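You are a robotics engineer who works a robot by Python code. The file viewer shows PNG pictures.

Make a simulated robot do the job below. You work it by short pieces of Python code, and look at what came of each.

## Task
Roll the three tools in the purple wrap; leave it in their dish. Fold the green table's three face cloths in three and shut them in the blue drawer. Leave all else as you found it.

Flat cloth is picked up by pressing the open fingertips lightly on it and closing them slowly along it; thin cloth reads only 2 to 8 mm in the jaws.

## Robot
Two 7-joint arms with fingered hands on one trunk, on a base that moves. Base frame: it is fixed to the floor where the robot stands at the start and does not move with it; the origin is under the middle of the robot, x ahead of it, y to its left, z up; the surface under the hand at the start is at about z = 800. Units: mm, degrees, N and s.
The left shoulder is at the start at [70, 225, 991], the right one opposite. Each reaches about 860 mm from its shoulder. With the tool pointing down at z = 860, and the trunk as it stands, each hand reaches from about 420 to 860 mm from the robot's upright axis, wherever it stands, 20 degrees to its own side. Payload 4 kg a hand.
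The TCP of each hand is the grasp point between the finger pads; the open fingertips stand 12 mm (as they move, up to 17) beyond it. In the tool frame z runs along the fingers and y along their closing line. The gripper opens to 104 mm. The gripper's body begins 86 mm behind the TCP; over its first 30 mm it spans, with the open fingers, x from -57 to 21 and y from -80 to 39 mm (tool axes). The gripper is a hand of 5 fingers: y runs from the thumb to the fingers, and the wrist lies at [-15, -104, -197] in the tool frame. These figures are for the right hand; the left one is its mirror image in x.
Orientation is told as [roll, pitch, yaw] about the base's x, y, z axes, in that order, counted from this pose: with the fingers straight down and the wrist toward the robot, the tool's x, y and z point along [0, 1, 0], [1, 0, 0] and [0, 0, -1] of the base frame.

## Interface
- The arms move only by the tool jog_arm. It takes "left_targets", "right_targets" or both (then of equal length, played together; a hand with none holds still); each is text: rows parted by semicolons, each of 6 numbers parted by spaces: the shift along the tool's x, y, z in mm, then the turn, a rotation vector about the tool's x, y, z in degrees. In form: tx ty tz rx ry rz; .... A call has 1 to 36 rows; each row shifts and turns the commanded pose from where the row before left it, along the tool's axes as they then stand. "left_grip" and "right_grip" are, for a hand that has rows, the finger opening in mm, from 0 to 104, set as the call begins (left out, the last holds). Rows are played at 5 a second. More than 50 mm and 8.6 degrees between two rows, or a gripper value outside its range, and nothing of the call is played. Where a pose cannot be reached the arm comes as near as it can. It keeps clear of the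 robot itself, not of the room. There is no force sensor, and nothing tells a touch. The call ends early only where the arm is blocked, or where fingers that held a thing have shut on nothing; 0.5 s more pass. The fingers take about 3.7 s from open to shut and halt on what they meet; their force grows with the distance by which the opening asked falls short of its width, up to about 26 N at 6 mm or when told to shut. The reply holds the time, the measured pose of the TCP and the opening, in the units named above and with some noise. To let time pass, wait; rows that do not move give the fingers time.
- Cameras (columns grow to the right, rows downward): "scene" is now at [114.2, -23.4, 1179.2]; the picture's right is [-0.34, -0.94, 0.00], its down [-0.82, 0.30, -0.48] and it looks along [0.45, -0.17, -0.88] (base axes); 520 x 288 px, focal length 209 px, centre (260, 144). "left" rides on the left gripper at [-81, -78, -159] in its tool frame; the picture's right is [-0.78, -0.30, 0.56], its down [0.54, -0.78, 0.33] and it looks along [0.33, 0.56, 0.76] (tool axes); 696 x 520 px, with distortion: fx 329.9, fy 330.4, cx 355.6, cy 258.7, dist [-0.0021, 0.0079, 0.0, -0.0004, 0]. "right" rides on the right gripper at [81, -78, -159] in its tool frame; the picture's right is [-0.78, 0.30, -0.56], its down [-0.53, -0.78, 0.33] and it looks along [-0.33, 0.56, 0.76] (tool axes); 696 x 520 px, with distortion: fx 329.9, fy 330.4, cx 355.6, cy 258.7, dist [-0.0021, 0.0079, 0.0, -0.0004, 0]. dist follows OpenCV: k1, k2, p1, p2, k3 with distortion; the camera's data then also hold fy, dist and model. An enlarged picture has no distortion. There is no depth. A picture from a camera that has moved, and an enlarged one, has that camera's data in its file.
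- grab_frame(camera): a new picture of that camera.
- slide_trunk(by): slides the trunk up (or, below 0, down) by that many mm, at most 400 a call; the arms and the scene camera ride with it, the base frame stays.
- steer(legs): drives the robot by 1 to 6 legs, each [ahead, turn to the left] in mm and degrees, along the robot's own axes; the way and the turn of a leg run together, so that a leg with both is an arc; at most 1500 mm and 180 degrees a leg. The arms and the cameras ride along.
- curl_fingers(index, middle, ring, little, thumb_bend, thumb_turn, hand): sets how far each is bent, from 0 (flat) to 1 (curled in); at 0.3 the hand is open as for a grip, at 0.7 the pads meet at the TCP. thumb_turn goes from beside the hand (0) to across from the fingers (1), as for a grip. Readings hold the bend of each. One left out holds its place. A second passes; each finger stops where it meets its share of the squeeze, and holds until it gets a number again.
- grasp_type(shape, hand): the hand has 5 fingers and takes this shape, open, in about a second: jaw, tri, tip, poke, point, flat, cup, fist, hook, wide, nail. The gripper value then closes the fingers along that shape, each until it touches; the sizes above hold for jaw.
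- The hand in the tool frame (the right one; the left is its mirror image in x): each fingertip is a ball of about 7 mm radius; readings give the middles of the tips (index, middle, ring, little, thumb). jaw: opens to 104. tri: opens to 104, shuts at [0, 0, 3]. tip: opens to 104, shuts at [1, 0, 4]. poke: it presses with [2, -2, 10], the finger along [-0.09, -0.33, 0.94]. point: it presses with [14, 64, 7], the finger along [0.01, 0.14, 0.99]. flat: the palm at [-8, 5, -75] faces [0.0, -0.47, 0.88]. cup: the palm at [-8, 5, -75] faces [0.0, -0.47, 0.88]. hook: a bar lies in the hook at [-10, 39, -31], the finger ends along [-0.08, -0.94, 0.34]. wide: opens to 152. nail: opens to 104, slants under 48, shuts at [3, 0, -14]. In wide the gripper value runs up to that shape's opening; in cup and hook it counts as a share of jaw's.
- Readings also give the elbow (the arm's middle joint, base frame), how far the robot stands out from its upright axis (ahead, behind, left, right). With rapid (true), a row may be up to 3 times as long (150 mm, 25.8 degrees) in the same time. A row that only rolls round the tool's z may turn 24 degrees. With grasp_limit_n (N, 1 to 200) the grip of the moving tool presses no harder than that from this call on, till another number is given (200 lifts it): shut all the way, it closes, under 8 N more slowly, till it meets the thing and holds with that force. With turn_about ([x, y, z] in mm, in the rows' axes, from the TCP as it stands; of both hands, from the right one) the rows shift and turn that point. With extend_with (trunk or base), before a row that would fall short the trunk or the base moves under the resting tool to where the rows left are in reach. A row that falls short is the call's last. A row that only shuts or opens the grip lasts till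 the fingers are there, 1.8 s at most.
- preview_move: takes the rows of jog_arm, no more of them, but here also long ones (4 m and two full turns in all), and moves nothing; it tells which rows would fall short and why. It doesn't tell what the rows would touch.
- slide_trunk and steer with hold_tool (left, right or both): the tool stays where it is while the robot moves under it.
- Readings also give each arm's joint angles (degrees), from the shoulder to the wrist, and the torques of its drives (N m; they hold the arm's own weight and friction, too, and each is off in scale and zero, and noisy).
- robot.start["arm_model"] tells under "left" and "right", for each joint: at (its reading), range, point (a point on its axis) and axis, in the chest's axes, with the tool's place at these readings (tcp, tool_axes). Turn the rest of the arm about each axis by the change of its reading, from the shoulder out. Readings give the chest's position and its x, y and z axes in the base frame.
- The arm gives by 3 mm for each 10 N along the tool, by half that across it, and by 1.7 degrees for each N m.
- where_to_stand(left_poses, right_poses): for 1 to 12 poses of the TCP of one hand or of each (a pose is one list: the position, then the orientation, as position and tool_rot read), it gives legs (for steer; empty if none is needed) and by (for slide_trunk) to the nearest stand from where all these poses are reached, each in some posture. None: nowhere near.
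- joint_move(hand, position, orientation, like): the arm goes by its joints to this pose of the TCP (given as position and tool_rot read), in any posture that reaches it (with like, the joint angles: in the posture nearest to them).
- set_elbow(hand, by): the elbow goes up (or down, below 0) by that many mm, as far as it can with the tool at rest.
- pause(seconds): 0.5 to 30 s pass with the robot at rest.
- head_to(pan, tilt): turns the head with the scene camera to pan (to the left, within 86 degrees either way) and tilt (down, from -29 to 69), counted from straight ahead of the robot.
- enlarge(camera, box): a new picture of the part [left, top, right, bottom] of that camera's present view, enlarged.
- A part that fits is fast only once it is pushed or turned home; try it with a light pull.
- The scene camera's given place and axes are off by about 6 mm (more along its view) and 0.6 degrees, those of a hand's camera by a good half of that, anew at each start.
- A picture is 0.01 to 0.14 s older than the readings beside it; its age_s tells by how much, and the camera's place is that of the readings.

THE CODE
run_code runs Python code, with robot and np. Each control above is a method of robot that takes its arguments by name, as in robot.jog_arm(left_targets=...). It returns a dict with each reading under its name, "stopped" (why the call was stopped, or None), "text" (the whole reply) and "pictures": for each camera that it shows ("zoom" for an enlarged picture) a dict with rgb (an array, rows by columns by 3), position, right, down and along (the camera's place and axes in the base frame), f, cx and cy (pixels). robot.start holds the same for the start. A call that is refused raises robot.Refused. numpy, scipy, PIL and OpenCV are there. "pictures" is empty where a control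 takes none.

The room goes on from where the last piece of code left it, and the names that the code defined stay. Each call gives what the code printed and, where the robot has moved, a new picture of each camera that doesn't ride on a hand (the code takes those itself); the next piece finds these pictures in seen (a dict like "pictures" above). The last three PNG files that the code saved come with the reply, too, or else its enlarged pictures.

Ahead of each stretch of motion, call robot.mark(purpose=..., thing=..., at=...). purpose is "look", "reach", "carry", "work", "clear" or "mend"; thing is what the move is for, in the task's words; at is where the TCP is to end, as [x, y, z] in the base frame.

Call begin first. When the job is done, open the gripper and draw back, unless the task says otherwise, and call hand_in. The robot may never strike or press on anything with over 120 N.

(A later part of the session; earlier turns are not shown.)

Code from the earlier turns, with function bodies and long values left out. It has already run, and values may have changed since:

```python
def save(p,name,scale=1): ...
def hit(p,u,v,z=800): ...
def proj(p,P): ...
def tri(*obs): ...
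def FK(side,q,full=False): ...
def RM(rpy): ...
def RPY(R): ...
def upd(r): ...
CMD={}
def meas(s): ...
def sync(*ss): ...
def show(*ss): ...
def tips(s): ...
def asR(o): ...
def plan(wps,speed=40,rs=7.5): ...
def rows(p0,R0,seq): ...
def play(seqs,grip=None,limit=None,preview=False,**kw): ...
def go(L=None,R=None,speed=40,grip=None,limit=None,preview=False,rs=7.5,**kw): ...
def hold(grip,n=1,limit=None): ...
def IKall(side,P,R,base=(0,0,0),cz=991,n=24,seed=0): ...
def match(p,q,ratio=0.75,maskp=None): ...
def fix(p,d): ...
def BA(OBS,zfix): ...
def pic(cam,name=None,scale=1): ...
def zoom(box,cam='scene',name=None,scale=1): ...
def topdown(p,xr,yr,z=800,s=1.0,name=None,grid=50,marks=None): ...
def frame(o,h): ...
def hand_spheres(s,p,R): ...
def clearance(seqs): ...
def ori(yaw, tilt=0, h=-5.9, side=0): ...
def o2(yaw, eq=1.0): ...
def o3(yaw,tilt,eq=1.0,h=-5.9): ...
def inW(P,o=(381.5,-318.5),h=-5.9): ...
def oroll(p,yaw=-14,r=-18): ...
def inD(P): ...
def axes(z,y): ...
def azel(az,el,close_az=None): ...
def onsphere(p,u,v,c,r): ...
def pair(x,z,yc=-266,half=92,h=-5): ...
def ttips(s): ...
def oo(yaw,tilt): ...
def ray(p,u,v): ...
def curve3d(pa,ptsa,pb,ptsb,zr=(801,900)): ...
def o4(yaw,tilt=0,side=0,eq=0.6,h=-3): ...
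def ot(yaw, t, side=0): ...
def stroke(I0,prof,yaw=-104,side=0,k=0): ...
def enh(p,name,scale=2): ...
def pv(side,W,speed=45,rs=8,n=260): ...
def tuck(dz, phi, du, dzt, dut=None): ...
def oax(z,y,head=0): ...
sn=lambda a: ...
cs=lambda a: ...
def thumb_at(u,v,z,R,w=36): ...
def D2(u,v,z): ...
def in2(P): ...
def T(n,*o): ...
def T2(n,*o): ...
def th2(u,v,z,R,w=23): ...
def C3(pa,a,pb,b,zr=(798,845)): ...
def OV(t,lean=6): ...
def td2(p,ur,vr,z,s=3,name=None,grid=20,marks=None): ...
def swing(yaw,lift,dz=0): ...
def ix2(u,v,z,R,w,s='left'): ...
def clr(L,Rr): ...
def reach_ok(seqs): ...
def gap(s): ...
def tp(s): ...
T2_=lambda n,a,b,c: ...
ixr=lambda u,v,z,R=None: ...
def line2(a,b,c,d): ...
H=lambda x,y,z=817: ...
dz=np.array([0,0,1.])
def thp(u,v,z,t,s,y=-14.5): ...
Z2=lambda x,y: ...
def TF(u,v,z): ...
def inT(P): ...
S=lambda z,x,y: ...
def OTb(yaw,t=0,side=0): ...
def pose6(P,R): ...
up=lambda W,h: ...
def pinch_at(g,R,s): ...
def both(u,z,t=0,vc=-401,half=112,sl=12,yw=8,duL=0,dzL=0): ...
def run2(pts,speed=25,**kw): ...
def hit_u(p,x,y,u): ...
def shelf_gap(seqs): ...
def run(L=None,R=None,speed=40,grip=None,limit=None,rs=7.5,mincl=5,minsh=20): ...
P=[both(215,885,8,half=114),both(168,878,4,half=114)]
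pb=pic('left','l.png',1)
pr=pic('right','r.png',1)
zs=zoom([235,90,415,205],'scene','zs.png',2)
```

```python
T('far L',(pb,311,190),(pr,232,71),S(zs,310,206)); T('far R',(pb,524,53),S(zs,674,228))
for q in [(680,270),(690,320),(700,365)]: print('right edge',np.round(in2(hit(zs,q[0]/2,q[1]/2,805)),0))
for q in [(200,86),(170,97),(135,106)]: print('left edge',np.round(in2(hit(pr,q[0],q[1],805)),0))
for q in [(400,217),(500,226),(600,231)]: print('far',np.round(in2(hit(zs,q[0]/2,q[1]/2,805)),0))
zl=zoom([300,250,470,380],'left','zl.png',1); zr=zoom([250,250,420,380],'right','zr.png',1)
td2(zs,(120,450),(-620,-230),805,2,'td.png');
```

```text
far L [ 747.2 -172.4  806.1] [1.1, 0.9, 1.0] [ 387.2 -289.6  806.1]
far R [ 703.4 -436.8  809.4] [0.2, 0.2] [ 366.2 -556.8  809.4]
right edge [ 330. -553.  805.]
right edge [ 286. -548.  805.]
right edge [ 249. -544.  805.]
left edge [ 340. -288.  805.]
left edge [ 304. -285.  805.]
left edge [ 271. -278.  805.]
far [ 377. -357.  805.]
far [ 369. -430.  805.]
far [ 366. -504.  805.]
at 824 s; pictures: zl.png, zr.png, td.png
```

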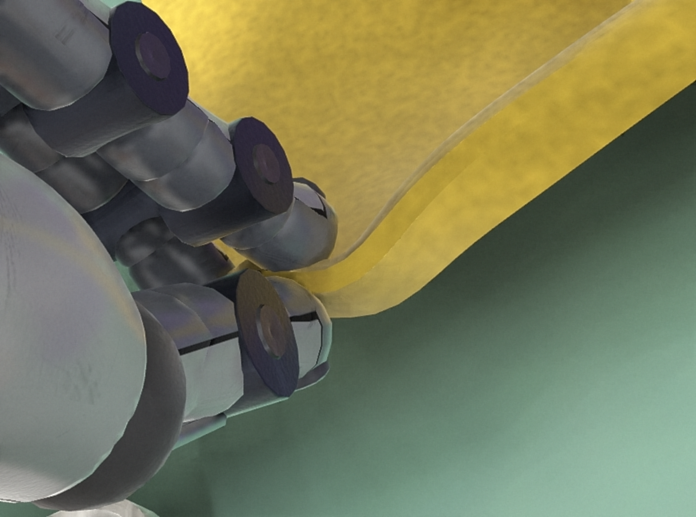

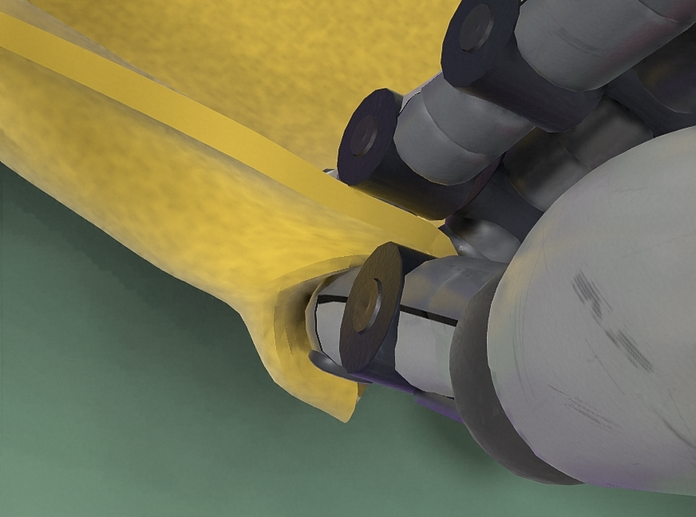

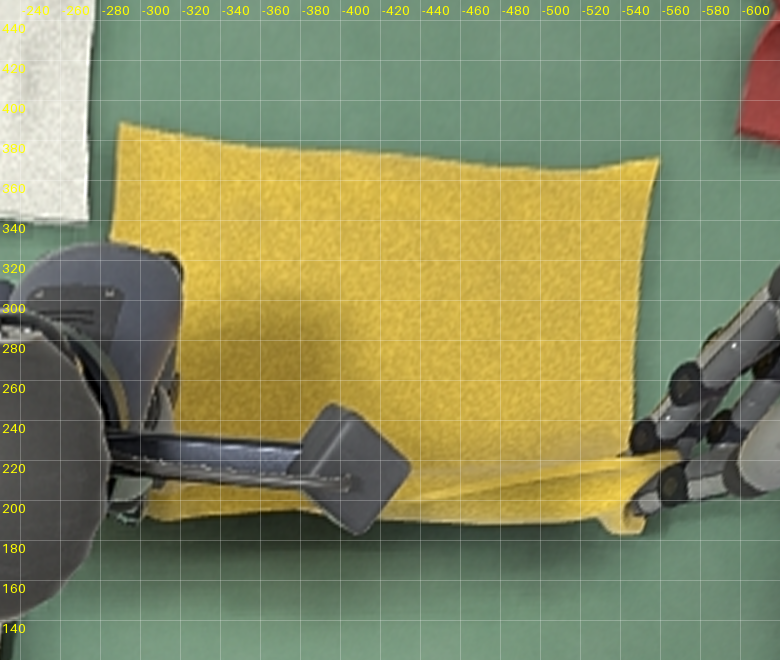

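```python
def pair(uL,vL,uR,vR,z,t=0,sl=8,yw=8,rot=0):
    return (D2(uL,vL,z),OTb(-yw+rot,t,-sl)),(D2(uR,vR,z),OTb(yw+rot,t,sl))
P=[pair(200,-290,186,-520,874,0,10,8,-2),pair(238,-294,216,-524,863,-6,8,8,-4),pair(265,-296,241,-527,845,-11,6,8,-4),pair(277,-297,253,-528,829,-14,6,8,-4)]
robot.mark(purpose='work',thing='yellow face cloth',at=list(P[-1][0][0]))
print(run2(P,12))
show(); 
pb=pic('left','l.png',1); pr=pic('right','r.png',1)
zs=zoom([235,90,415,205],'scene','zs.png',2)
```

```text
True
left pos [ 637.7 -170.2  829.6] rot [-6.1, 13.7, -16.8] err [0.9 0.1 0.6] w 0.0 elbow [505.0, 178.0, 1053.0] q [63.2, 11.8, -79.7, 81.1, 45.3, -74.2, 65.0]
right pos [ 593.3 -397.2  829.6] rot [6.2, 13.8, -0.7] err [0.2 1.2 0.6] w 0.0 elbow [277.0, -558.0, 1157.0] q [79.9, 56.9, -103.2, 94.2, -107.6, 46.5, -141.4]
t 827.0 stopped None
at 827 s; pictures: scene, l.png, r.png, zs.png
```

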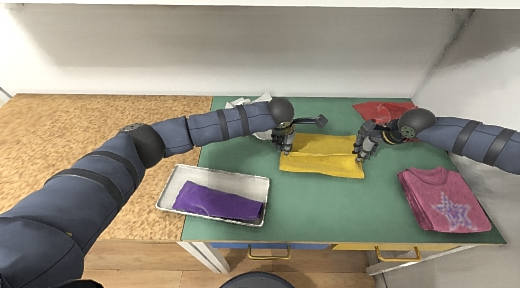

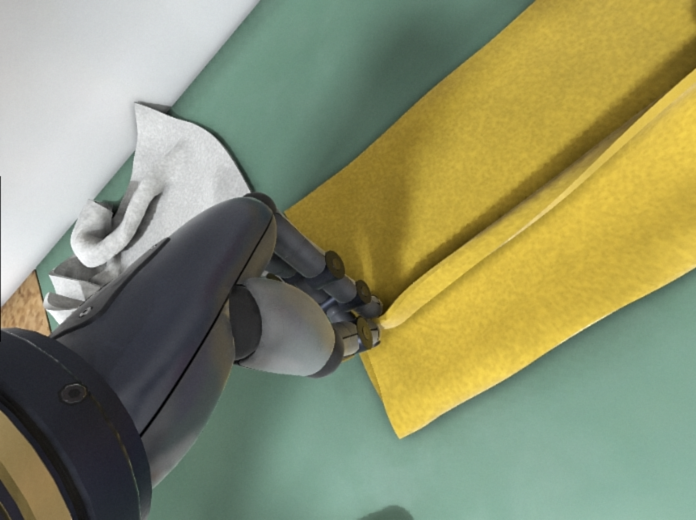

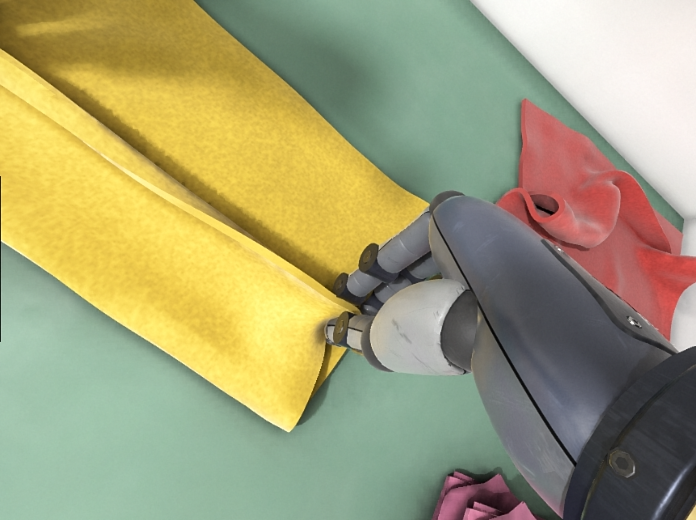

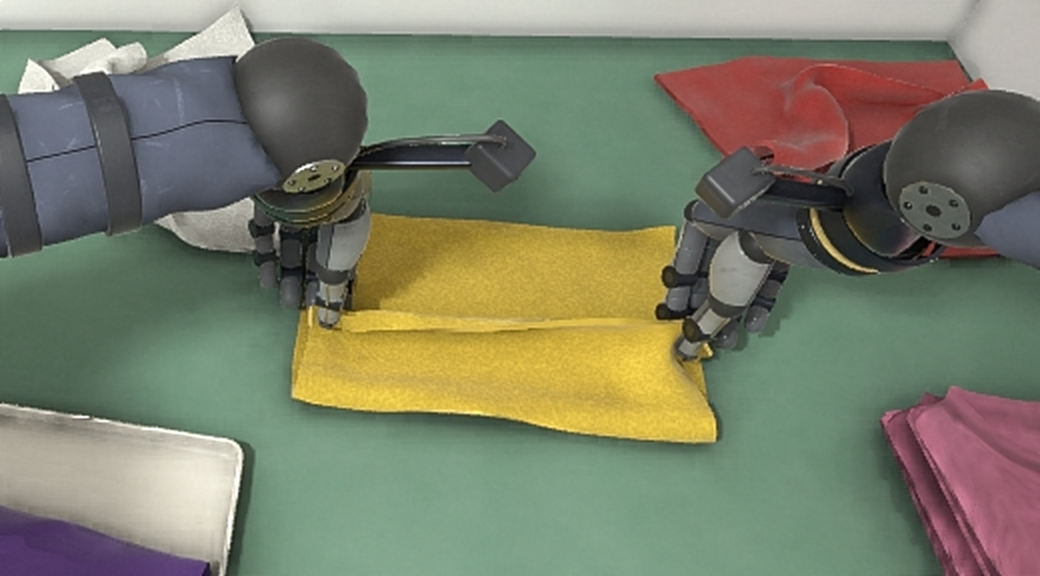

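```python
T('crease L',(pb,400,438),S(zs,293,397)); T('crease R',(pr,290,432),S(zs,715,441)); print(np.round(in2(hit(zs,675/2,227/2,808)),0))
for q in [(400,411),(500,416),(600,433)]: print('crease',np.round(in2(hit(zs,q[0]/2,q[1]/2,812)),0))
zs2=zoom([272,128,372,184],'scene','zs.png',2)
zl=zoom([330,230,600,450],'left','zl.png',1)
```

```text
crease L [ 576.1 -137.2  812.5] [0.3, 0.3] [ 213.7 -269.2  812.5]
crease R [ 528.2 -400.2  808.1] [0.3, 0.3] [ 188.5 -535.4  808.1]
[ 367. -558.  808.]
crease [ 205. -337.  812.]
crease [ 202. -401.  812.]
crease [ 191. -462.  812.]
at 827 s; pictures: zs.png, zl.png
```

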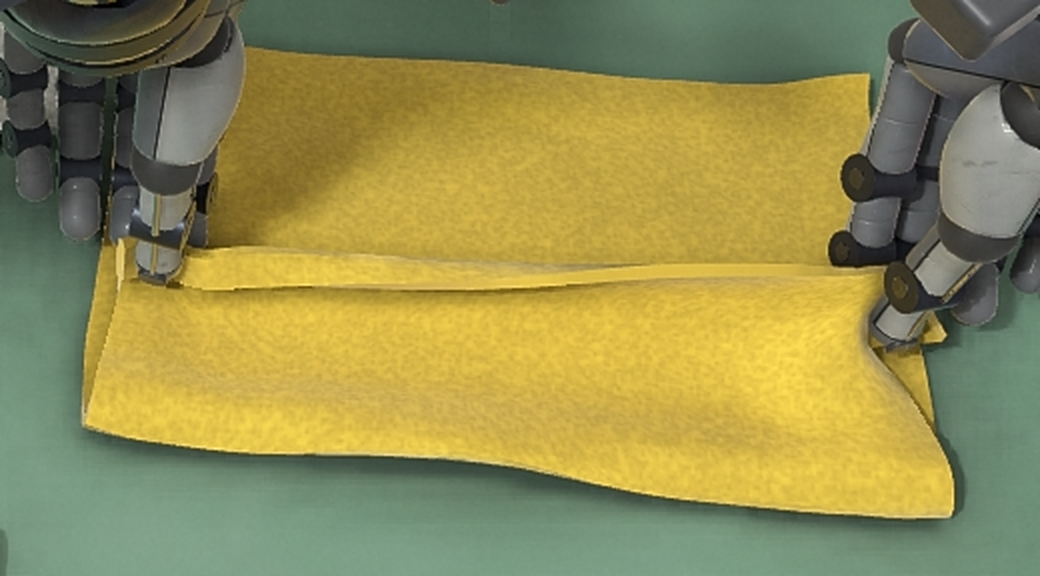

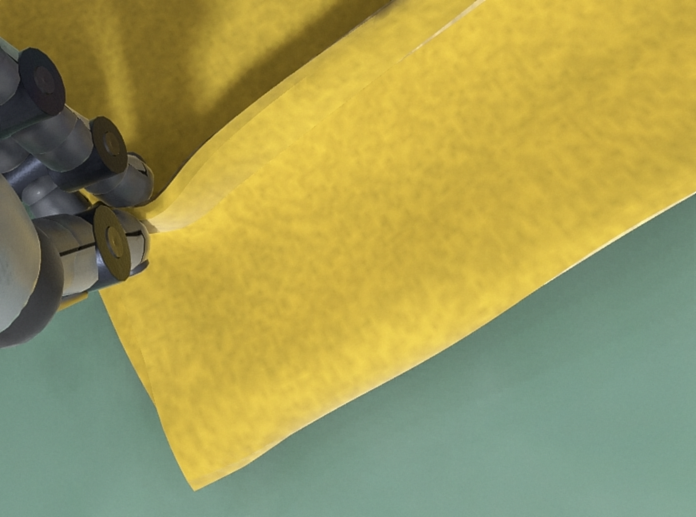

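```python
robot.mark(purpose='clear',thing='yellow face cloth',at=list(D2(305,-410,880)))
A=pair(279,-297,259,-528,828,-14,6,8,-4)
play({'left':[A[0]]*6,'right':[A[1]]*6},{'left':28,'right':28})
P=[pair(298,-298,280,-530,831,-12,6,8,-4),pair(312,-296,294,-534,850,-8,6,8,-4),pair(310,-285,292,-545,885,0,6,8,-4)]
print(run2(P,[10,14,18]))
pb=pic('left','l.png',1); pr=pic('right','r.png',1)
zs=zoom([235,90,415,205],'scene','zs.png',2)
```

```text
True
at 831 s; pictures: scene, l.png, r.png, zs.png
```

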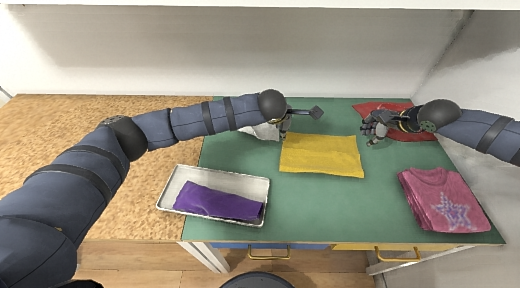

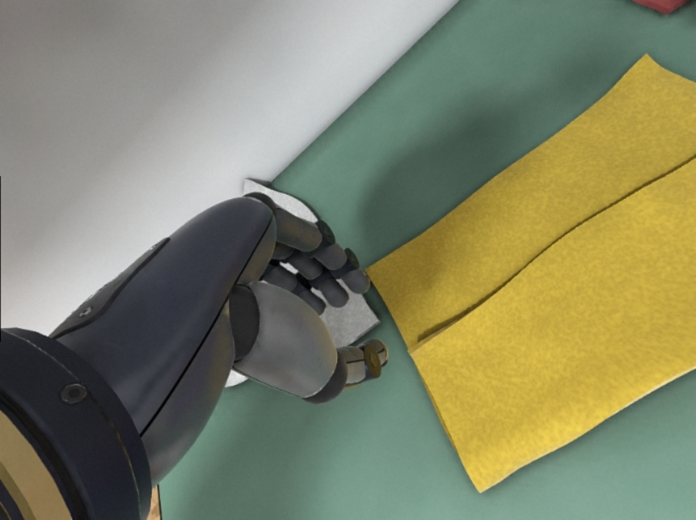

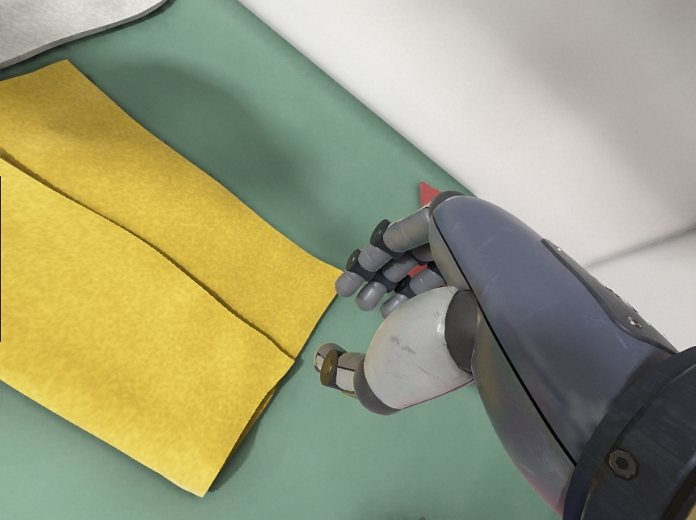

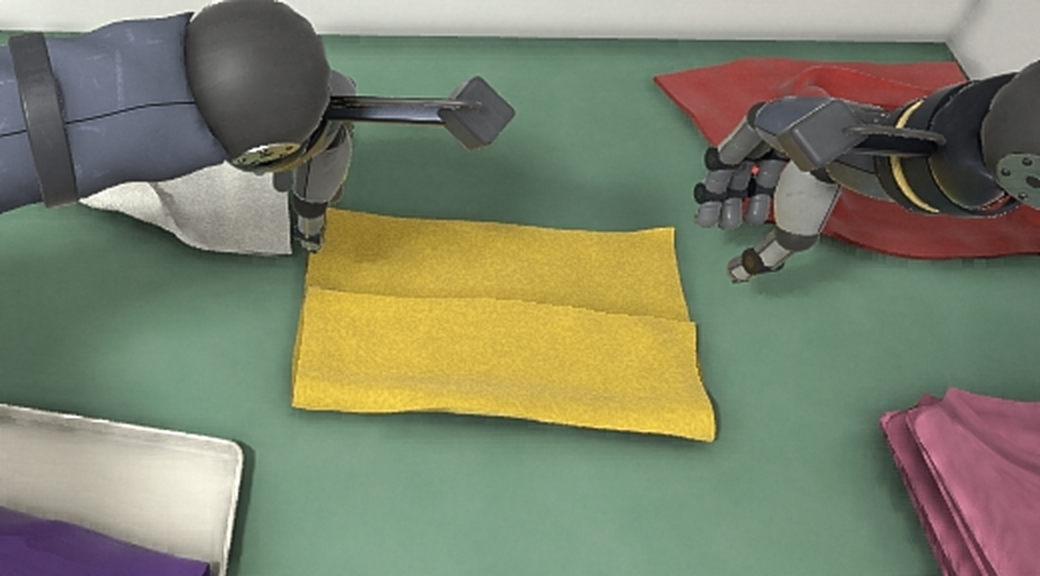

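```python
td2(zs,(120,450),(-620,-230),810,2,'td.png');
T('H L',(pb,411,352),S(zs,306,287)); T('H R',(pr,293,360),S(zs,695,323)); T('F L',(pb,367,270),(pr,66,60)); T('F R',(pb,647,54),S(zs,674,228))
OLf=OTb(-8,-6,4); ORf=OTb(0,-6,0)
L1=ix2(394,-312,808.5,OLf,26,'left'); R1=ix2(376,-535,808.5,ORf,26,'right')
robot.mark(purpose='reach',thing='yellow face cloth',at=list(L1[0]))
print(run([up(L1,40),up(L1,8),up(L1,1)],[up(R1,40),up(R1,8),up(R1,1)],[22,12,4],grip={'left':26,'right':26}))
show(); tp('left'); tp('right')
zl=zoom([290,220,490,420],'left','zl.png',1); zr=zoom([220,220,420,420],'right','zr.png',1)
```

```text
H L [ 660.4 -158.3  816.7] [1.9, 1.9] [ 299.5 -283.   816.7]
H R [ 616.2 -417.8  813.4] [0.8, 0.8] [ 277.7 -545.4  813.4]
F L [ 744.8 -174.   806.9] [0.6, 0.6] [ 384.9 -291.4  806.9]
F R [ 702.1 -436.2  811.5] [0.5, 0.5] [ 364.8 -556.3  811.5]
True
left pos [ 734.3 -185.2  816.5] rot [3.8, 6.0, -12.8] err [0.3 0.  0.5] w 27.4 elbow [503.0, 104.0, 1070.0] q [66.9, -0.9, -81.9, 53.8, 38.3, -67.5, 57.3]
right pos [ 694.2 -420.3  816.1] rot [-0.1, 5.9, -4.7] err [-0.5 -0.1  0.5] w 27.5 elbow [337.0, -517.0, 1143.0] q [78.6, 44.0, -103.2, 74.4, -113.3, 41.2, -140.7]
t 833.0 stopped None
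left [[392.9, -311.0, 810.3], [396.3, -295.5, 811.4], [399.1, -280.0, 816.2], [406.0, -266.8, 828.7], [354.8, -299.9, 815.1]] gap 40.0
right [[375.1, -535.7, 810.8], [375.0, -552.5, 811.5], [375.4, -568.8, 814.3], [378.8, -583.0, 826.5], [333.9, -541.4, 814.9]] gap 41.8
at 833 s; pictures: scene, td.png, zl.png, zr.png
```

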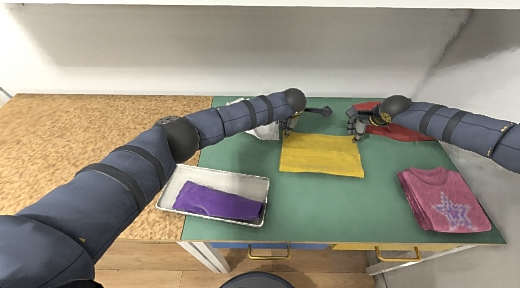

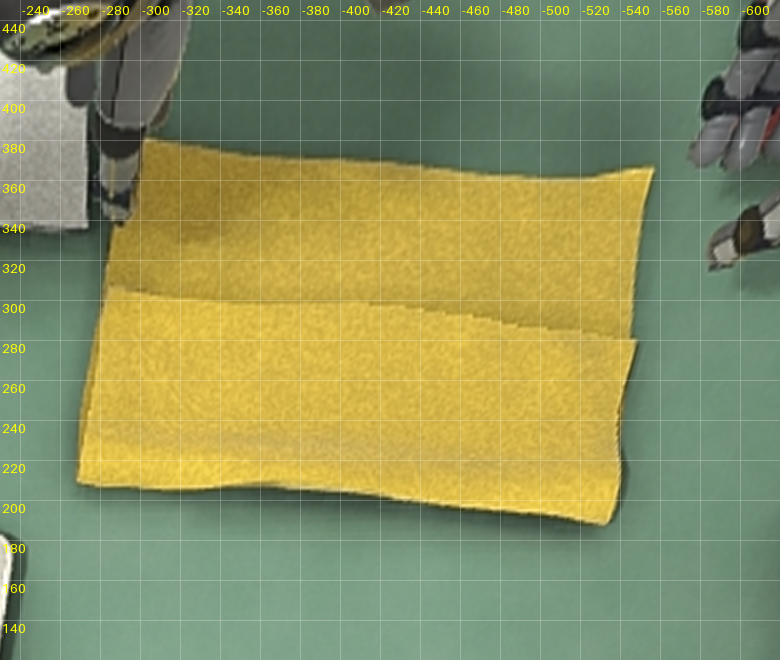

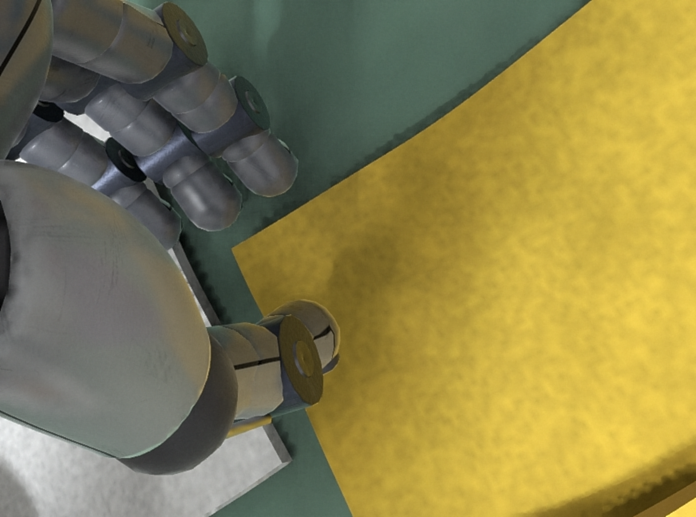

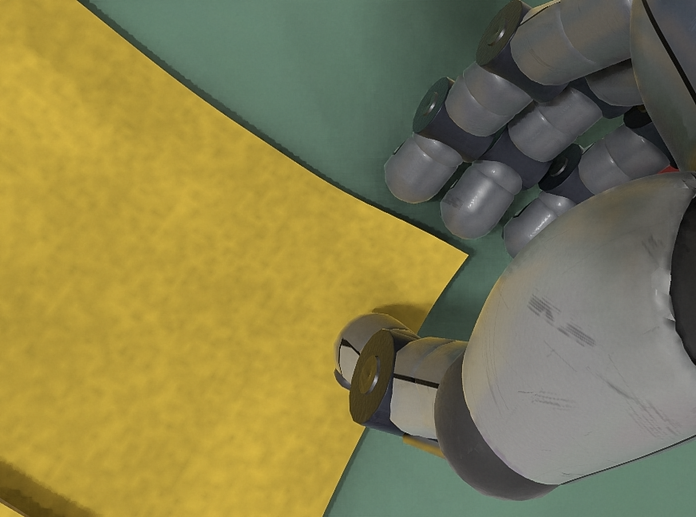

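```python
OLf=OTb(-8,-4.5,3); ORf=OTb(0,-4.5,0)
dvv=D2(0,1,0)-D2(0,0,0); du=D2(1,0,0)-D2(0,0,0)
pl_=CMD['left'][0]-3*dvv-2.6*dz; pr_=CMD['right'][0]+4*dvv-2.6*dz
run([(pl_+2*dz,OLf),(pl_,OLf)],[(pr_+2*dz,ORf),(pr_,ORf)],3)
show(); tp('left'); tp('right')
hold({'left':0,'right':0},10,14)
show(); tp('left'); tp('right')
robot.mark(purpose='work',thing='yellow face cloth',at=list(D2(225,-297,835)))
run([(pl_+10*dz-2*du,OLf),(pl_+28*dz-10*du,OLf)],[(pr_+10*dz-2*du,ORf),(pr_+28*dz-10*du,ORf)],10)
tp('left'); tp('right')
zl=zoom([290,220,490,420],'left','zl.png',1); zr=zoom([220,220,420,420],'right','zr.png',1)
zs=zoom([235,90,415,205],'scene','zs.png',2)
```

```text
left pos [ 734.4 -188.1  814.1] rot [3.0, 4.4, -12.9] err [0.7 0.1 0.7] w 27.5 elbow [503.0, 107.0, 1066.0] q [66.3, -0.4, -82.2, 55.1, 36.5, -66.3, 59.2]
right pos [ 694.4 -416.2  813.9] rot [0.0, 4.6, -4.7] err [-0.6 -0.   0.9] w 27.5 elbow [335.0, -518.0, 1141.0] q [78.1, 44.3, -103.3, 75.7, -116.3, 40.2, -137.7]
t 833.9 stopped None
left [[393.4, -314.0, 808.5], [396.8, -298.5, 809.4], [399.4, -282.9, 813.9], [406.0, -269.5, 826.4], [355.3, -302.7, 812.1]] gap 39.9
right [[375.0, -531.6, 809.0], [375.0, -548.3, 809.7], [375.3, -564.7, 812.5], [378.3, -579.0, 824.7], [333.9, -537.3, 812.2]] gap 41.7
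left pos [ 734.4 -188.   815.9] rot [2.9, 4.3, -12.9] err [0.7 0.2 2.5] w 0.0 elbow [503.0, 107.0, 1067.0] q [66.4, -0.4, -82.1, 55.1, 36.6, -66.4, 59.2]
right pos [ 694.1 -415.7  815.2] rot [0.0, 4.6, -4.7] err [-0.9  0.5  2.2] w 0.0 elbow [335.0, -518.0, 1141.0] q [78.2, 44.3, -103.2, 75.8, -116.3, 40.2, -137.8]
t 837.7 stopped None
left [[377.5, -315.9, 811.0], [377.0, -295.1, 813.1], [379.7, -279.2, 817.4], [385.4, -265.1, 831.0], [366.2, -305.8, 813.4]] gap 15.3
right [[358.9, -532.5, 810.3], [356.7, -548.5, 810.4], [356.1, -563.3, 814.5], [357.5, -578.1, 826.7], [352.8, -538.4, 813.2]] gap 8.9
left [[367.1, -315.7, 836.4], [366.6, -294.8, 838.5], [369.4, -279.0, 842.8], [375.0, -265.0, 856.5], [355.8, -305.6, 838.8]] gap 15.3
right [[349.1, -530.4, 838.0], [347.9, -549.3, 837.1], [347.2, -564.1, 841.2], [348.6, -578.8, 853.4], [346.7, -539.3, 839.5]] gap 9.4
at 839 s; pictures: scene, zl.png, zr.png, zs.png
```

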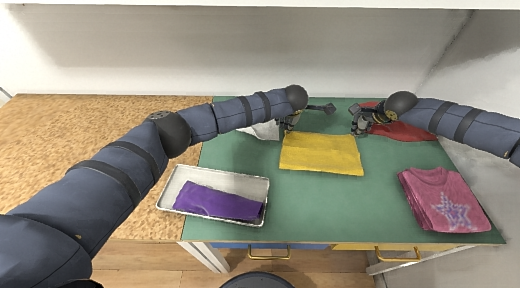

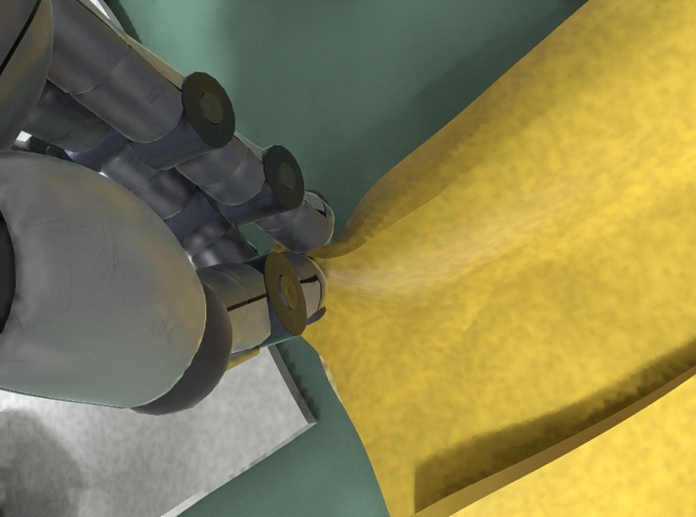

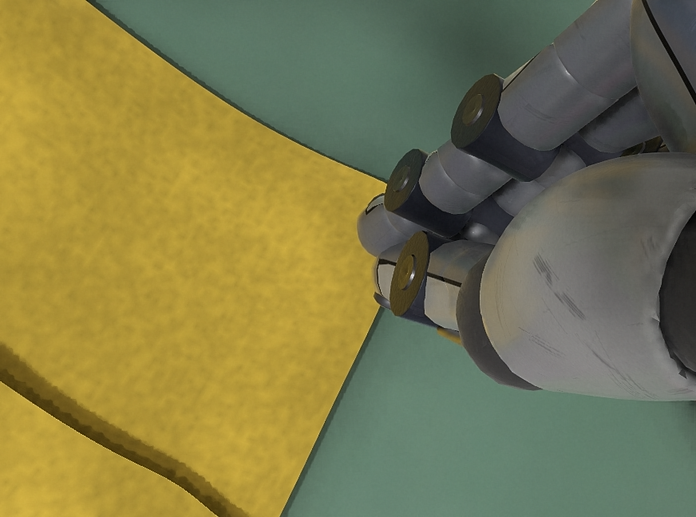

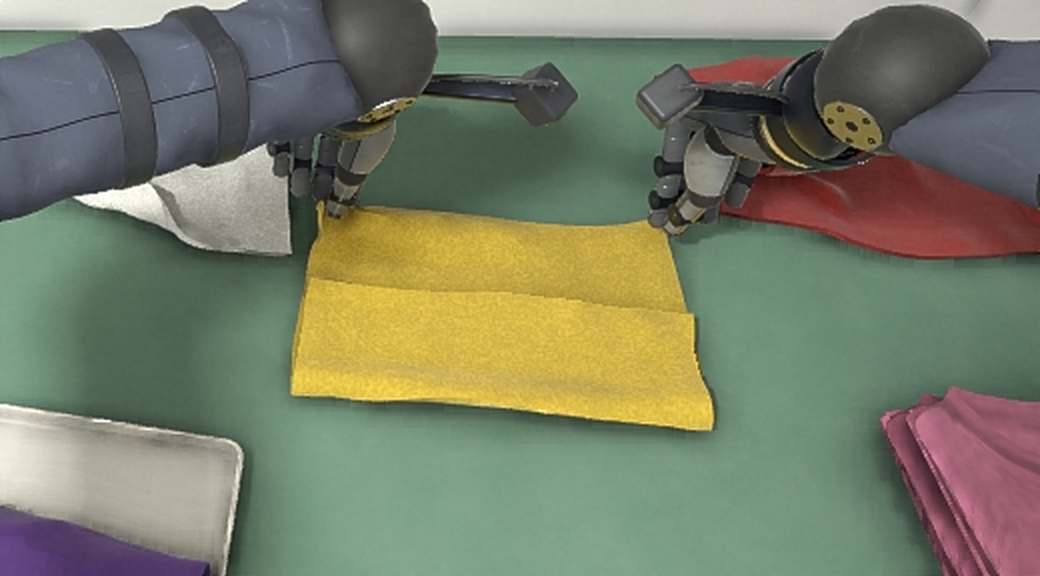

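```python
print([np.round(in2(hit(zr,x,y,805.5)),0).tolist() for x,y in [(100,10),(200,90),(300,148),(385,181),(380,312),(330,410),(283,515)]])
robot.mark(purpose='mend',thing='yellow face cloth',at=list(D2(348,-538,814)))
ORf=OTb(0,0,1)
R1=ix2(367,-531,811.0,ORf,24,'right')
hold({'right':24},4)
run(R=[up(R1,12),R1],speed=[10,4])
show('right'); tp('right')
zr=zoom([220,220,420,420],'right','zr.png',1)
```

```text
[[372.0, -456.0, 806.0], [368.0, -485.0, 806.0], [369.0, -513.0, 806.0], [374.0, -538.0, 806.0], [343.0, -551.0, 806.0], [316.0, -549.0, 806.0], [292.0, -548.0, 806.0]]
right pos [ 686.5 -415.9  816.1] rot [1.0, 0.1, -4.6] err [ 0.  -0.4  1.2] w 23.6 elbow [317.0, -531.0, 1139.0] q [76.6, 48.0, -102.4, 81.3, -125.1, 37.0, -130.4]
t 842.1 stopped None
right [[367.3, -531.1, 812.3], [366.7, -547.8, 812.1], [367.3, -564.9, 815.9], [368.8, -580.0, 827.5], [327.3, -537.4, 813.0]] gap 40.5
at 842 s; pictures: scene, zr.png
```

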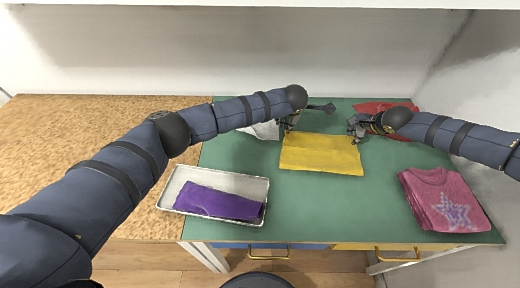

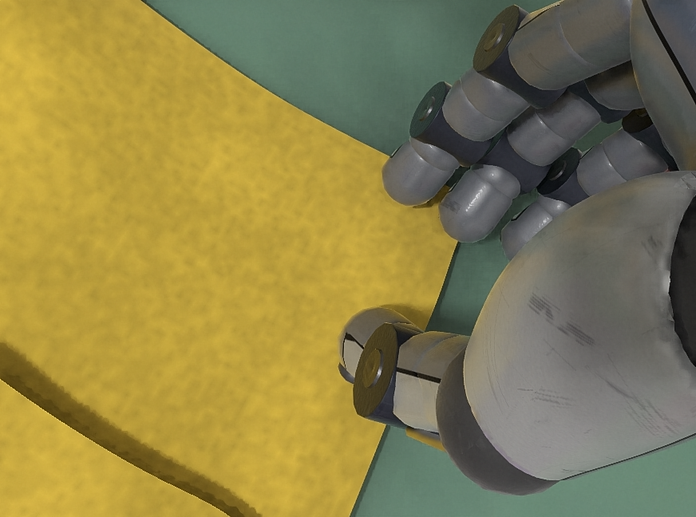

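```python
p,R=CMD['right']
run(R=[(p-2.2*dz,R)],speed=3); show('right'); tp('right')
hold({'right':0},9,14); show('right'); tp('right')
run(R=[(p+8*dz-2*du,R),(p+26*dz-6*du,R)],speed=10); tp('right')
zr=zoom([220,220,420,420],'right','zr.png',1)
zs=zoom([235,90,415,205],'scene','zs.png',2)
```

```text
right pos [ 686.7 -415.7  815.2] rot [0.9, 0.1, -4.6] err [ 0.2 -0.2  2.5] w 23.6 elbow [318.0, -531.0, 1138.0] q [76.4, 47.9, -102.4, 81.1, -125.2, 36.9, -130.3]
t 842.6 stopped None
right [[367.5, -530.9, 811.4], [366.9, -547.6, 811.2], [367.4, -564.6, 815.0], [368.9, -579.7, 826.7], [327.4, -537.2, 812.1]] gap 40.5
right pos [ 686.4 -414.4  815.8] rot [1.0, 0.1, -4.6] err [-0.1  1.1  3.1] w 0.0 elbow [318.0, -531.0, 1138.0] q [76.5, 47.9, -102.4, 81.3, -125.3, 37.0, -130.2]
t 845.7 stopped None
right [[352.0, -531.8, 810.4], [350.1, -546.5, 811.6], [346.9, -563.8, 815.0], [349.7, -578.8, 828.5], [336.9, -538.1, 812.0]] gap 16.5
right [[345.4, -532.8, 836.2], [343.6, -547.5, 837.4], [340.4, -564.9, 840.9], [343.2, -579.8, 854.3], [330.3, -539.1, 837.8]] gap 16.5
at 847 s; pictures: scene, zr.png, zs.png
```

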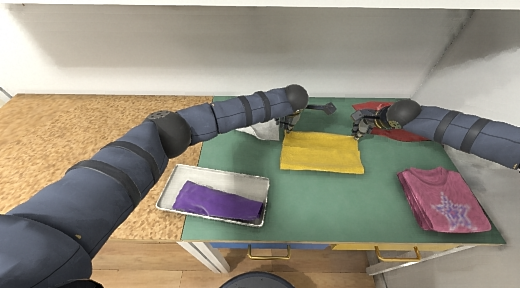

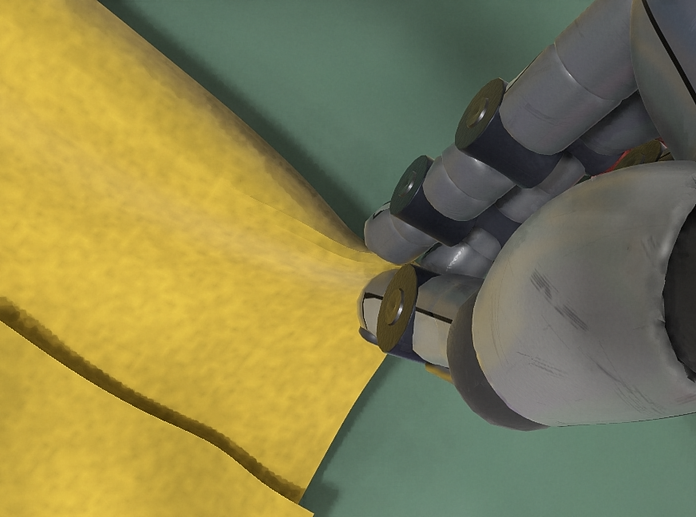

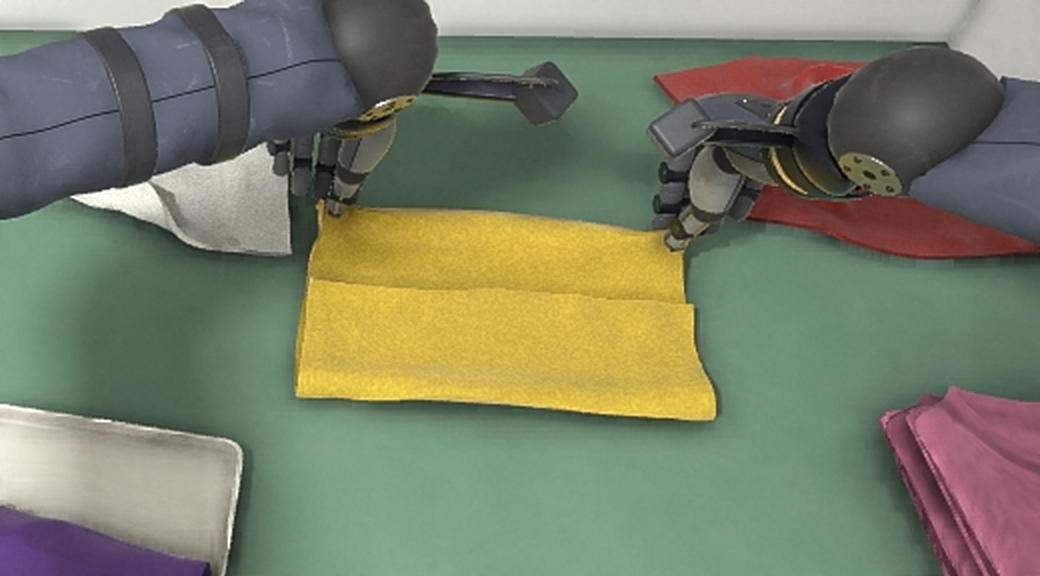

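```python
for n,q in [('H L',(310,279)),('H R',(692,305)),('cr L',(297,396)),('cr R',(715,418))]: print(n,np.round(in2(hit(zs,q[0]/2,q[1]/2,813)),0))
print(np.round(in2(meas('left')[0]),0),np.round(in2(meas('right')[0]),0))
P=[pair(338,-305,320,-536,860,0,0,4,-3),pair(306,-301,295,-534,865,6,2,5,-3),pair(279,-299,271,-532,853,11,3,6,-3),pair(259,-297,253,-531,834,15,3,6,-3)]
robot.mark(purpose='work',thing='yellow face cloth',at=list(P[-1][0][0]))
print(run2(P,12))
show()
pb=pic('left','l.png',1); pr=pic('right','r.png',1)
zs=zoom([255,110,395,195],'scene','zs.png',2)
```

```text
H L [ 311. -285.  813.]
H R [ 292. -548.  813.]
cr L [ 215. -272.  813.]
cr R [ 203. -538.  813.]
[ 365. -306.  842.] [ 341. -537.  842.]
True
left pos [ 618.8 -168.9  834.3] rot [-3.1, -15.3, -14.0] err [-0.1 -0.2  0.3] w 0.0 elbow [492.0, 202.0, 1030.0] q [58.9, 15.6, -91.7, 100.1, 6.2, -78.4, 90.3]
right pos [ 592.6 -401.8  835.5] rot [3.1, -15.2, -2.0] err [-0.3 -0.4  1.5] w 0.0 elbow [190.0, -575.0, 1101.0] q [46.9, 67.2, -75.5, 110.1, -163.9, 35.5, -110.4]
t 849.5 stopped None
at 850 s; pictures: scene, l.png, r.png, zs.png
```

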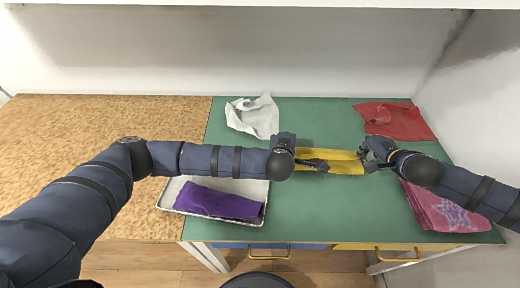

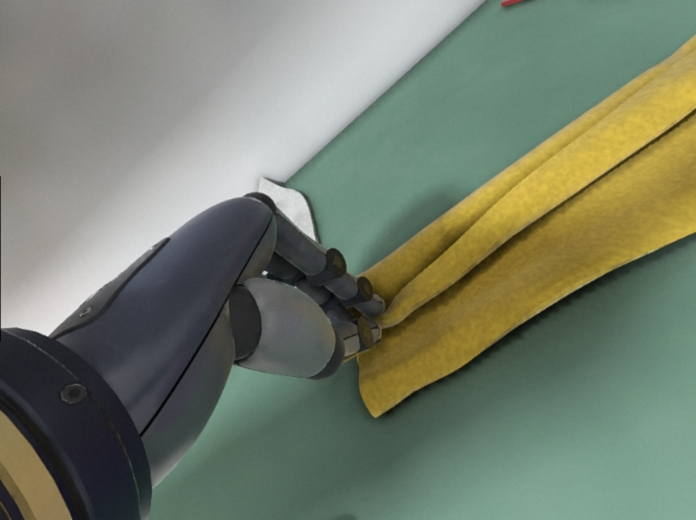

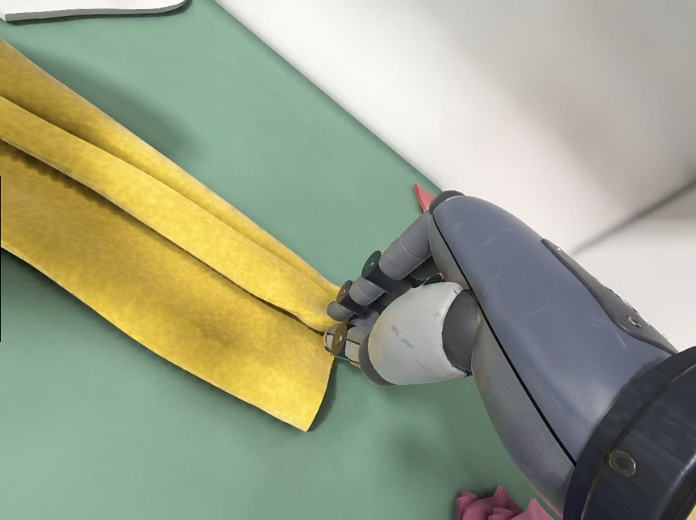

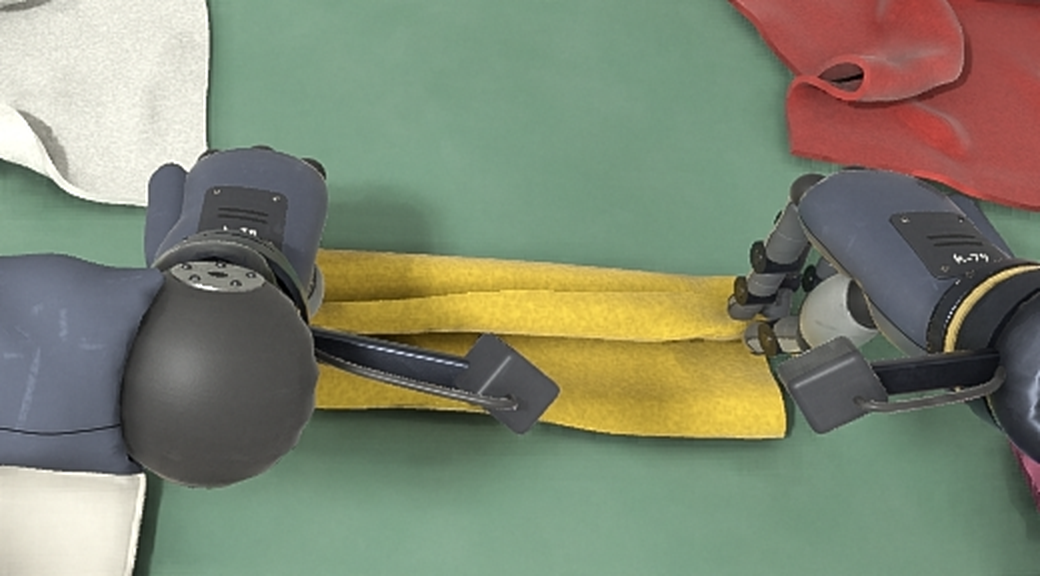

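```python
T('cr R',(pr,306,431),S(zs,785,436)); print('cr L',np.round(in2(hit(pb,375,417,811)),0))
for q in [(330,250),(450,258),(600,269),(720,277)]: print('far fold',np.round(in2(hit(zs,q[0]/2,q[1]/2,818)),0))
for q in [(340,408),(500,420),(650,436)]: print('near',np.round(in2(hit(zs,q[0]/2,q[1]/2,811)),0))
for q in [(340,334),(450,333),(600,338),(700,342)]: print('crest',np.round(in2(hit(zs,q[0]/2,q[1]/2,828)),0))
```

```text
cr R [ 538.5 -401.8  814. ] [0.2, 0.2] [ 198.9 -536.1  814. ]
cr L [ 215. -275.  811.]
far fold [ 302. -332.  818.]
far fold [ 298. -393.  818.]
far fold [ 292. -468.  818.]
far fold [ 288. -528.  818.]
near [ 212. -329.  811.]
near [ 207. -405.  811.]
near [ 200. -474.  811.]
crest [ 243. -330.  828.]
crest [ 245. -383.  828.]
crest [ 243. -455.  828.]
crest [ 242. -503.  828.]
at 850 s; pictures: none, as the robot has not moved
```

```python
robot.mark(purpose='clear',thing='yellow face cloth',at=list(D2(262,-410,865)))
A=pair(257,-297,251,-531,835,15,3,6,-3)
play({'left':[A[0]]*6,'right':[A[1]]*6},{'left':34,'right':34})
P=[pair(257,-296,251,-532,848,13,3,6,-3),pair(262,-294,256,-534,868,8,3,6,-3)]
print(run2(P,[9,14]))
pb=pic('left','l.png',1); pr=pic('right','r.png',1)
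zs=zoom([255,110,395,195],'scene','zs.png',2)
```

```text
True
at 852 s; pictures: scene, l.png, r.png, zs.png
```

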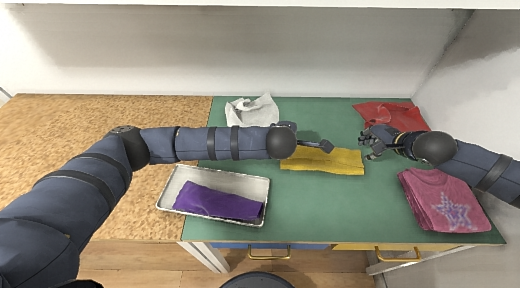

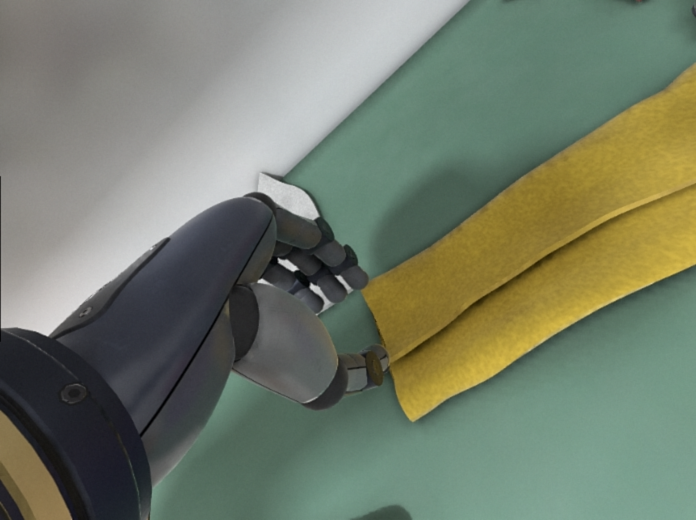

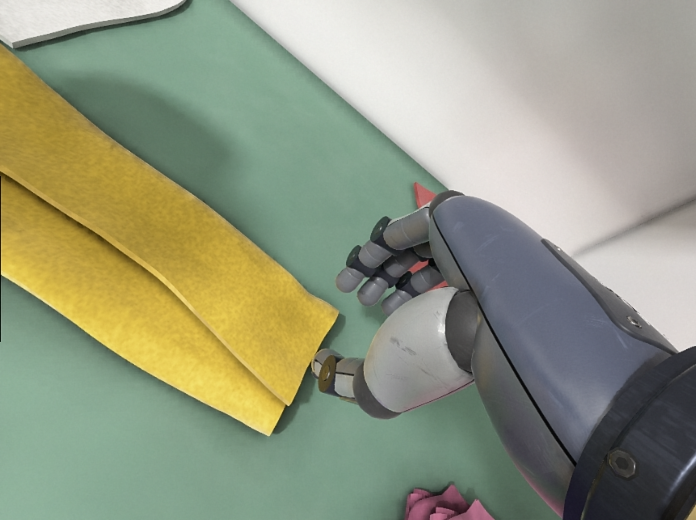

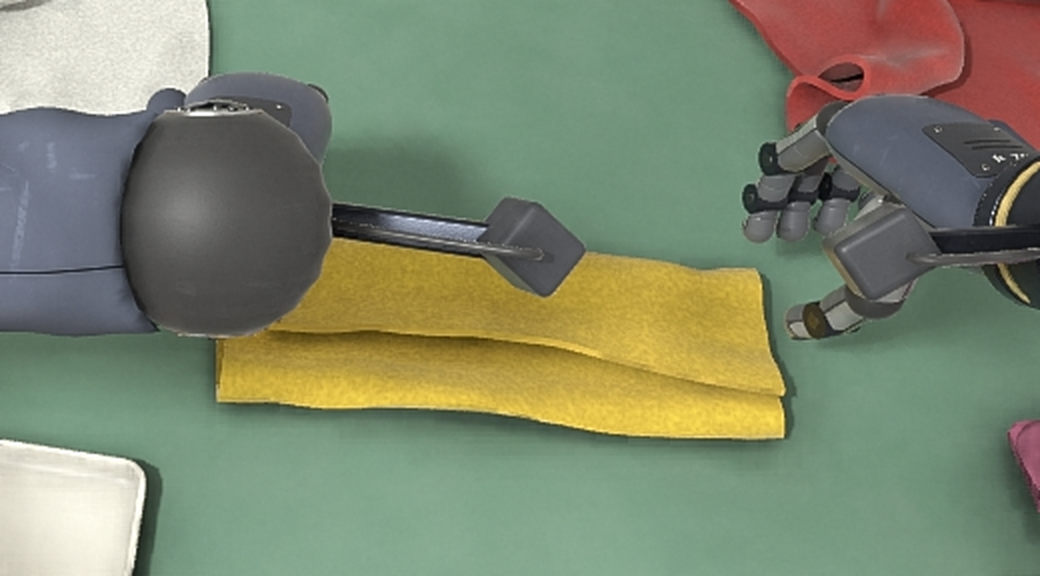

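```python
T('Y far R',(pr,340,311),S(zs,759,269)); T('Y edge R',(pr,291,405),S(zs,785,393)); T('Y nose L',(pb,412,422),S(zs,218,400))
OLw=OTb(-15,-5,-10); ORw=OTb(10,0,8)
WL=[(D2(330,-200,905),OTb(-12,3,-6)),(D2(440,-88,905),OLw)]
WR=[(D2(300,-440,885),OTb(8,4,5)),(D2(360,-264,852),ORw)]
robot.mark(purpose='reach',thing='white face cloth',at=list(D2(452,-95,850)))
print(clearance(plan({'left':WL,'right':WR},35)))
print(run(WL,WR,35,grip={'left':36,'right':24}))
show()
pb=pic('left','l.png',1); pr=pic('right','r.png',1)
zs=zoom([200,75,320,143],'scene','zs.png',2)
```

```text
Y far R [ 627.9 -419.5  823.7] [0.1, 0.1] [ 289.5 -546.1  823.7]
Y edge R [ 556.4 -405.6  822.6] [0.1, 0.1] [ 217.  -538.3  822.6]
Y nose L [ 580.5 -140.5  806.4] [0.4, 0.4] [ 218.3 -272.1  806.4]
[63, 73, 80, 82, 82, 82, 81, 81, 84]
True
left pos [816.9  23.3 906.1] rot [-10.0, 4.9, -20.0] err [-0.2 -0.7  1.1] w 37.3 elbow [507.0, 292.0, 1114.0] q [72.2, 32.5, -74.3, 66.5, 69.4, -56.2, 26.8]
right pos [ 720.2 -144.9  853.1] rot [7.8, -0.1, 5.5] err [-2.1 -0.4  1.1] w 22.7 elbow [400.0, -413.0, 1073.0] q [66.1, 21.3, -80.6, 80.1, -135.3, 55.6, -127.0]
t 854.3 stopped None
at 854 s; pictures: scene, l.png, r.png, zs.png
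```

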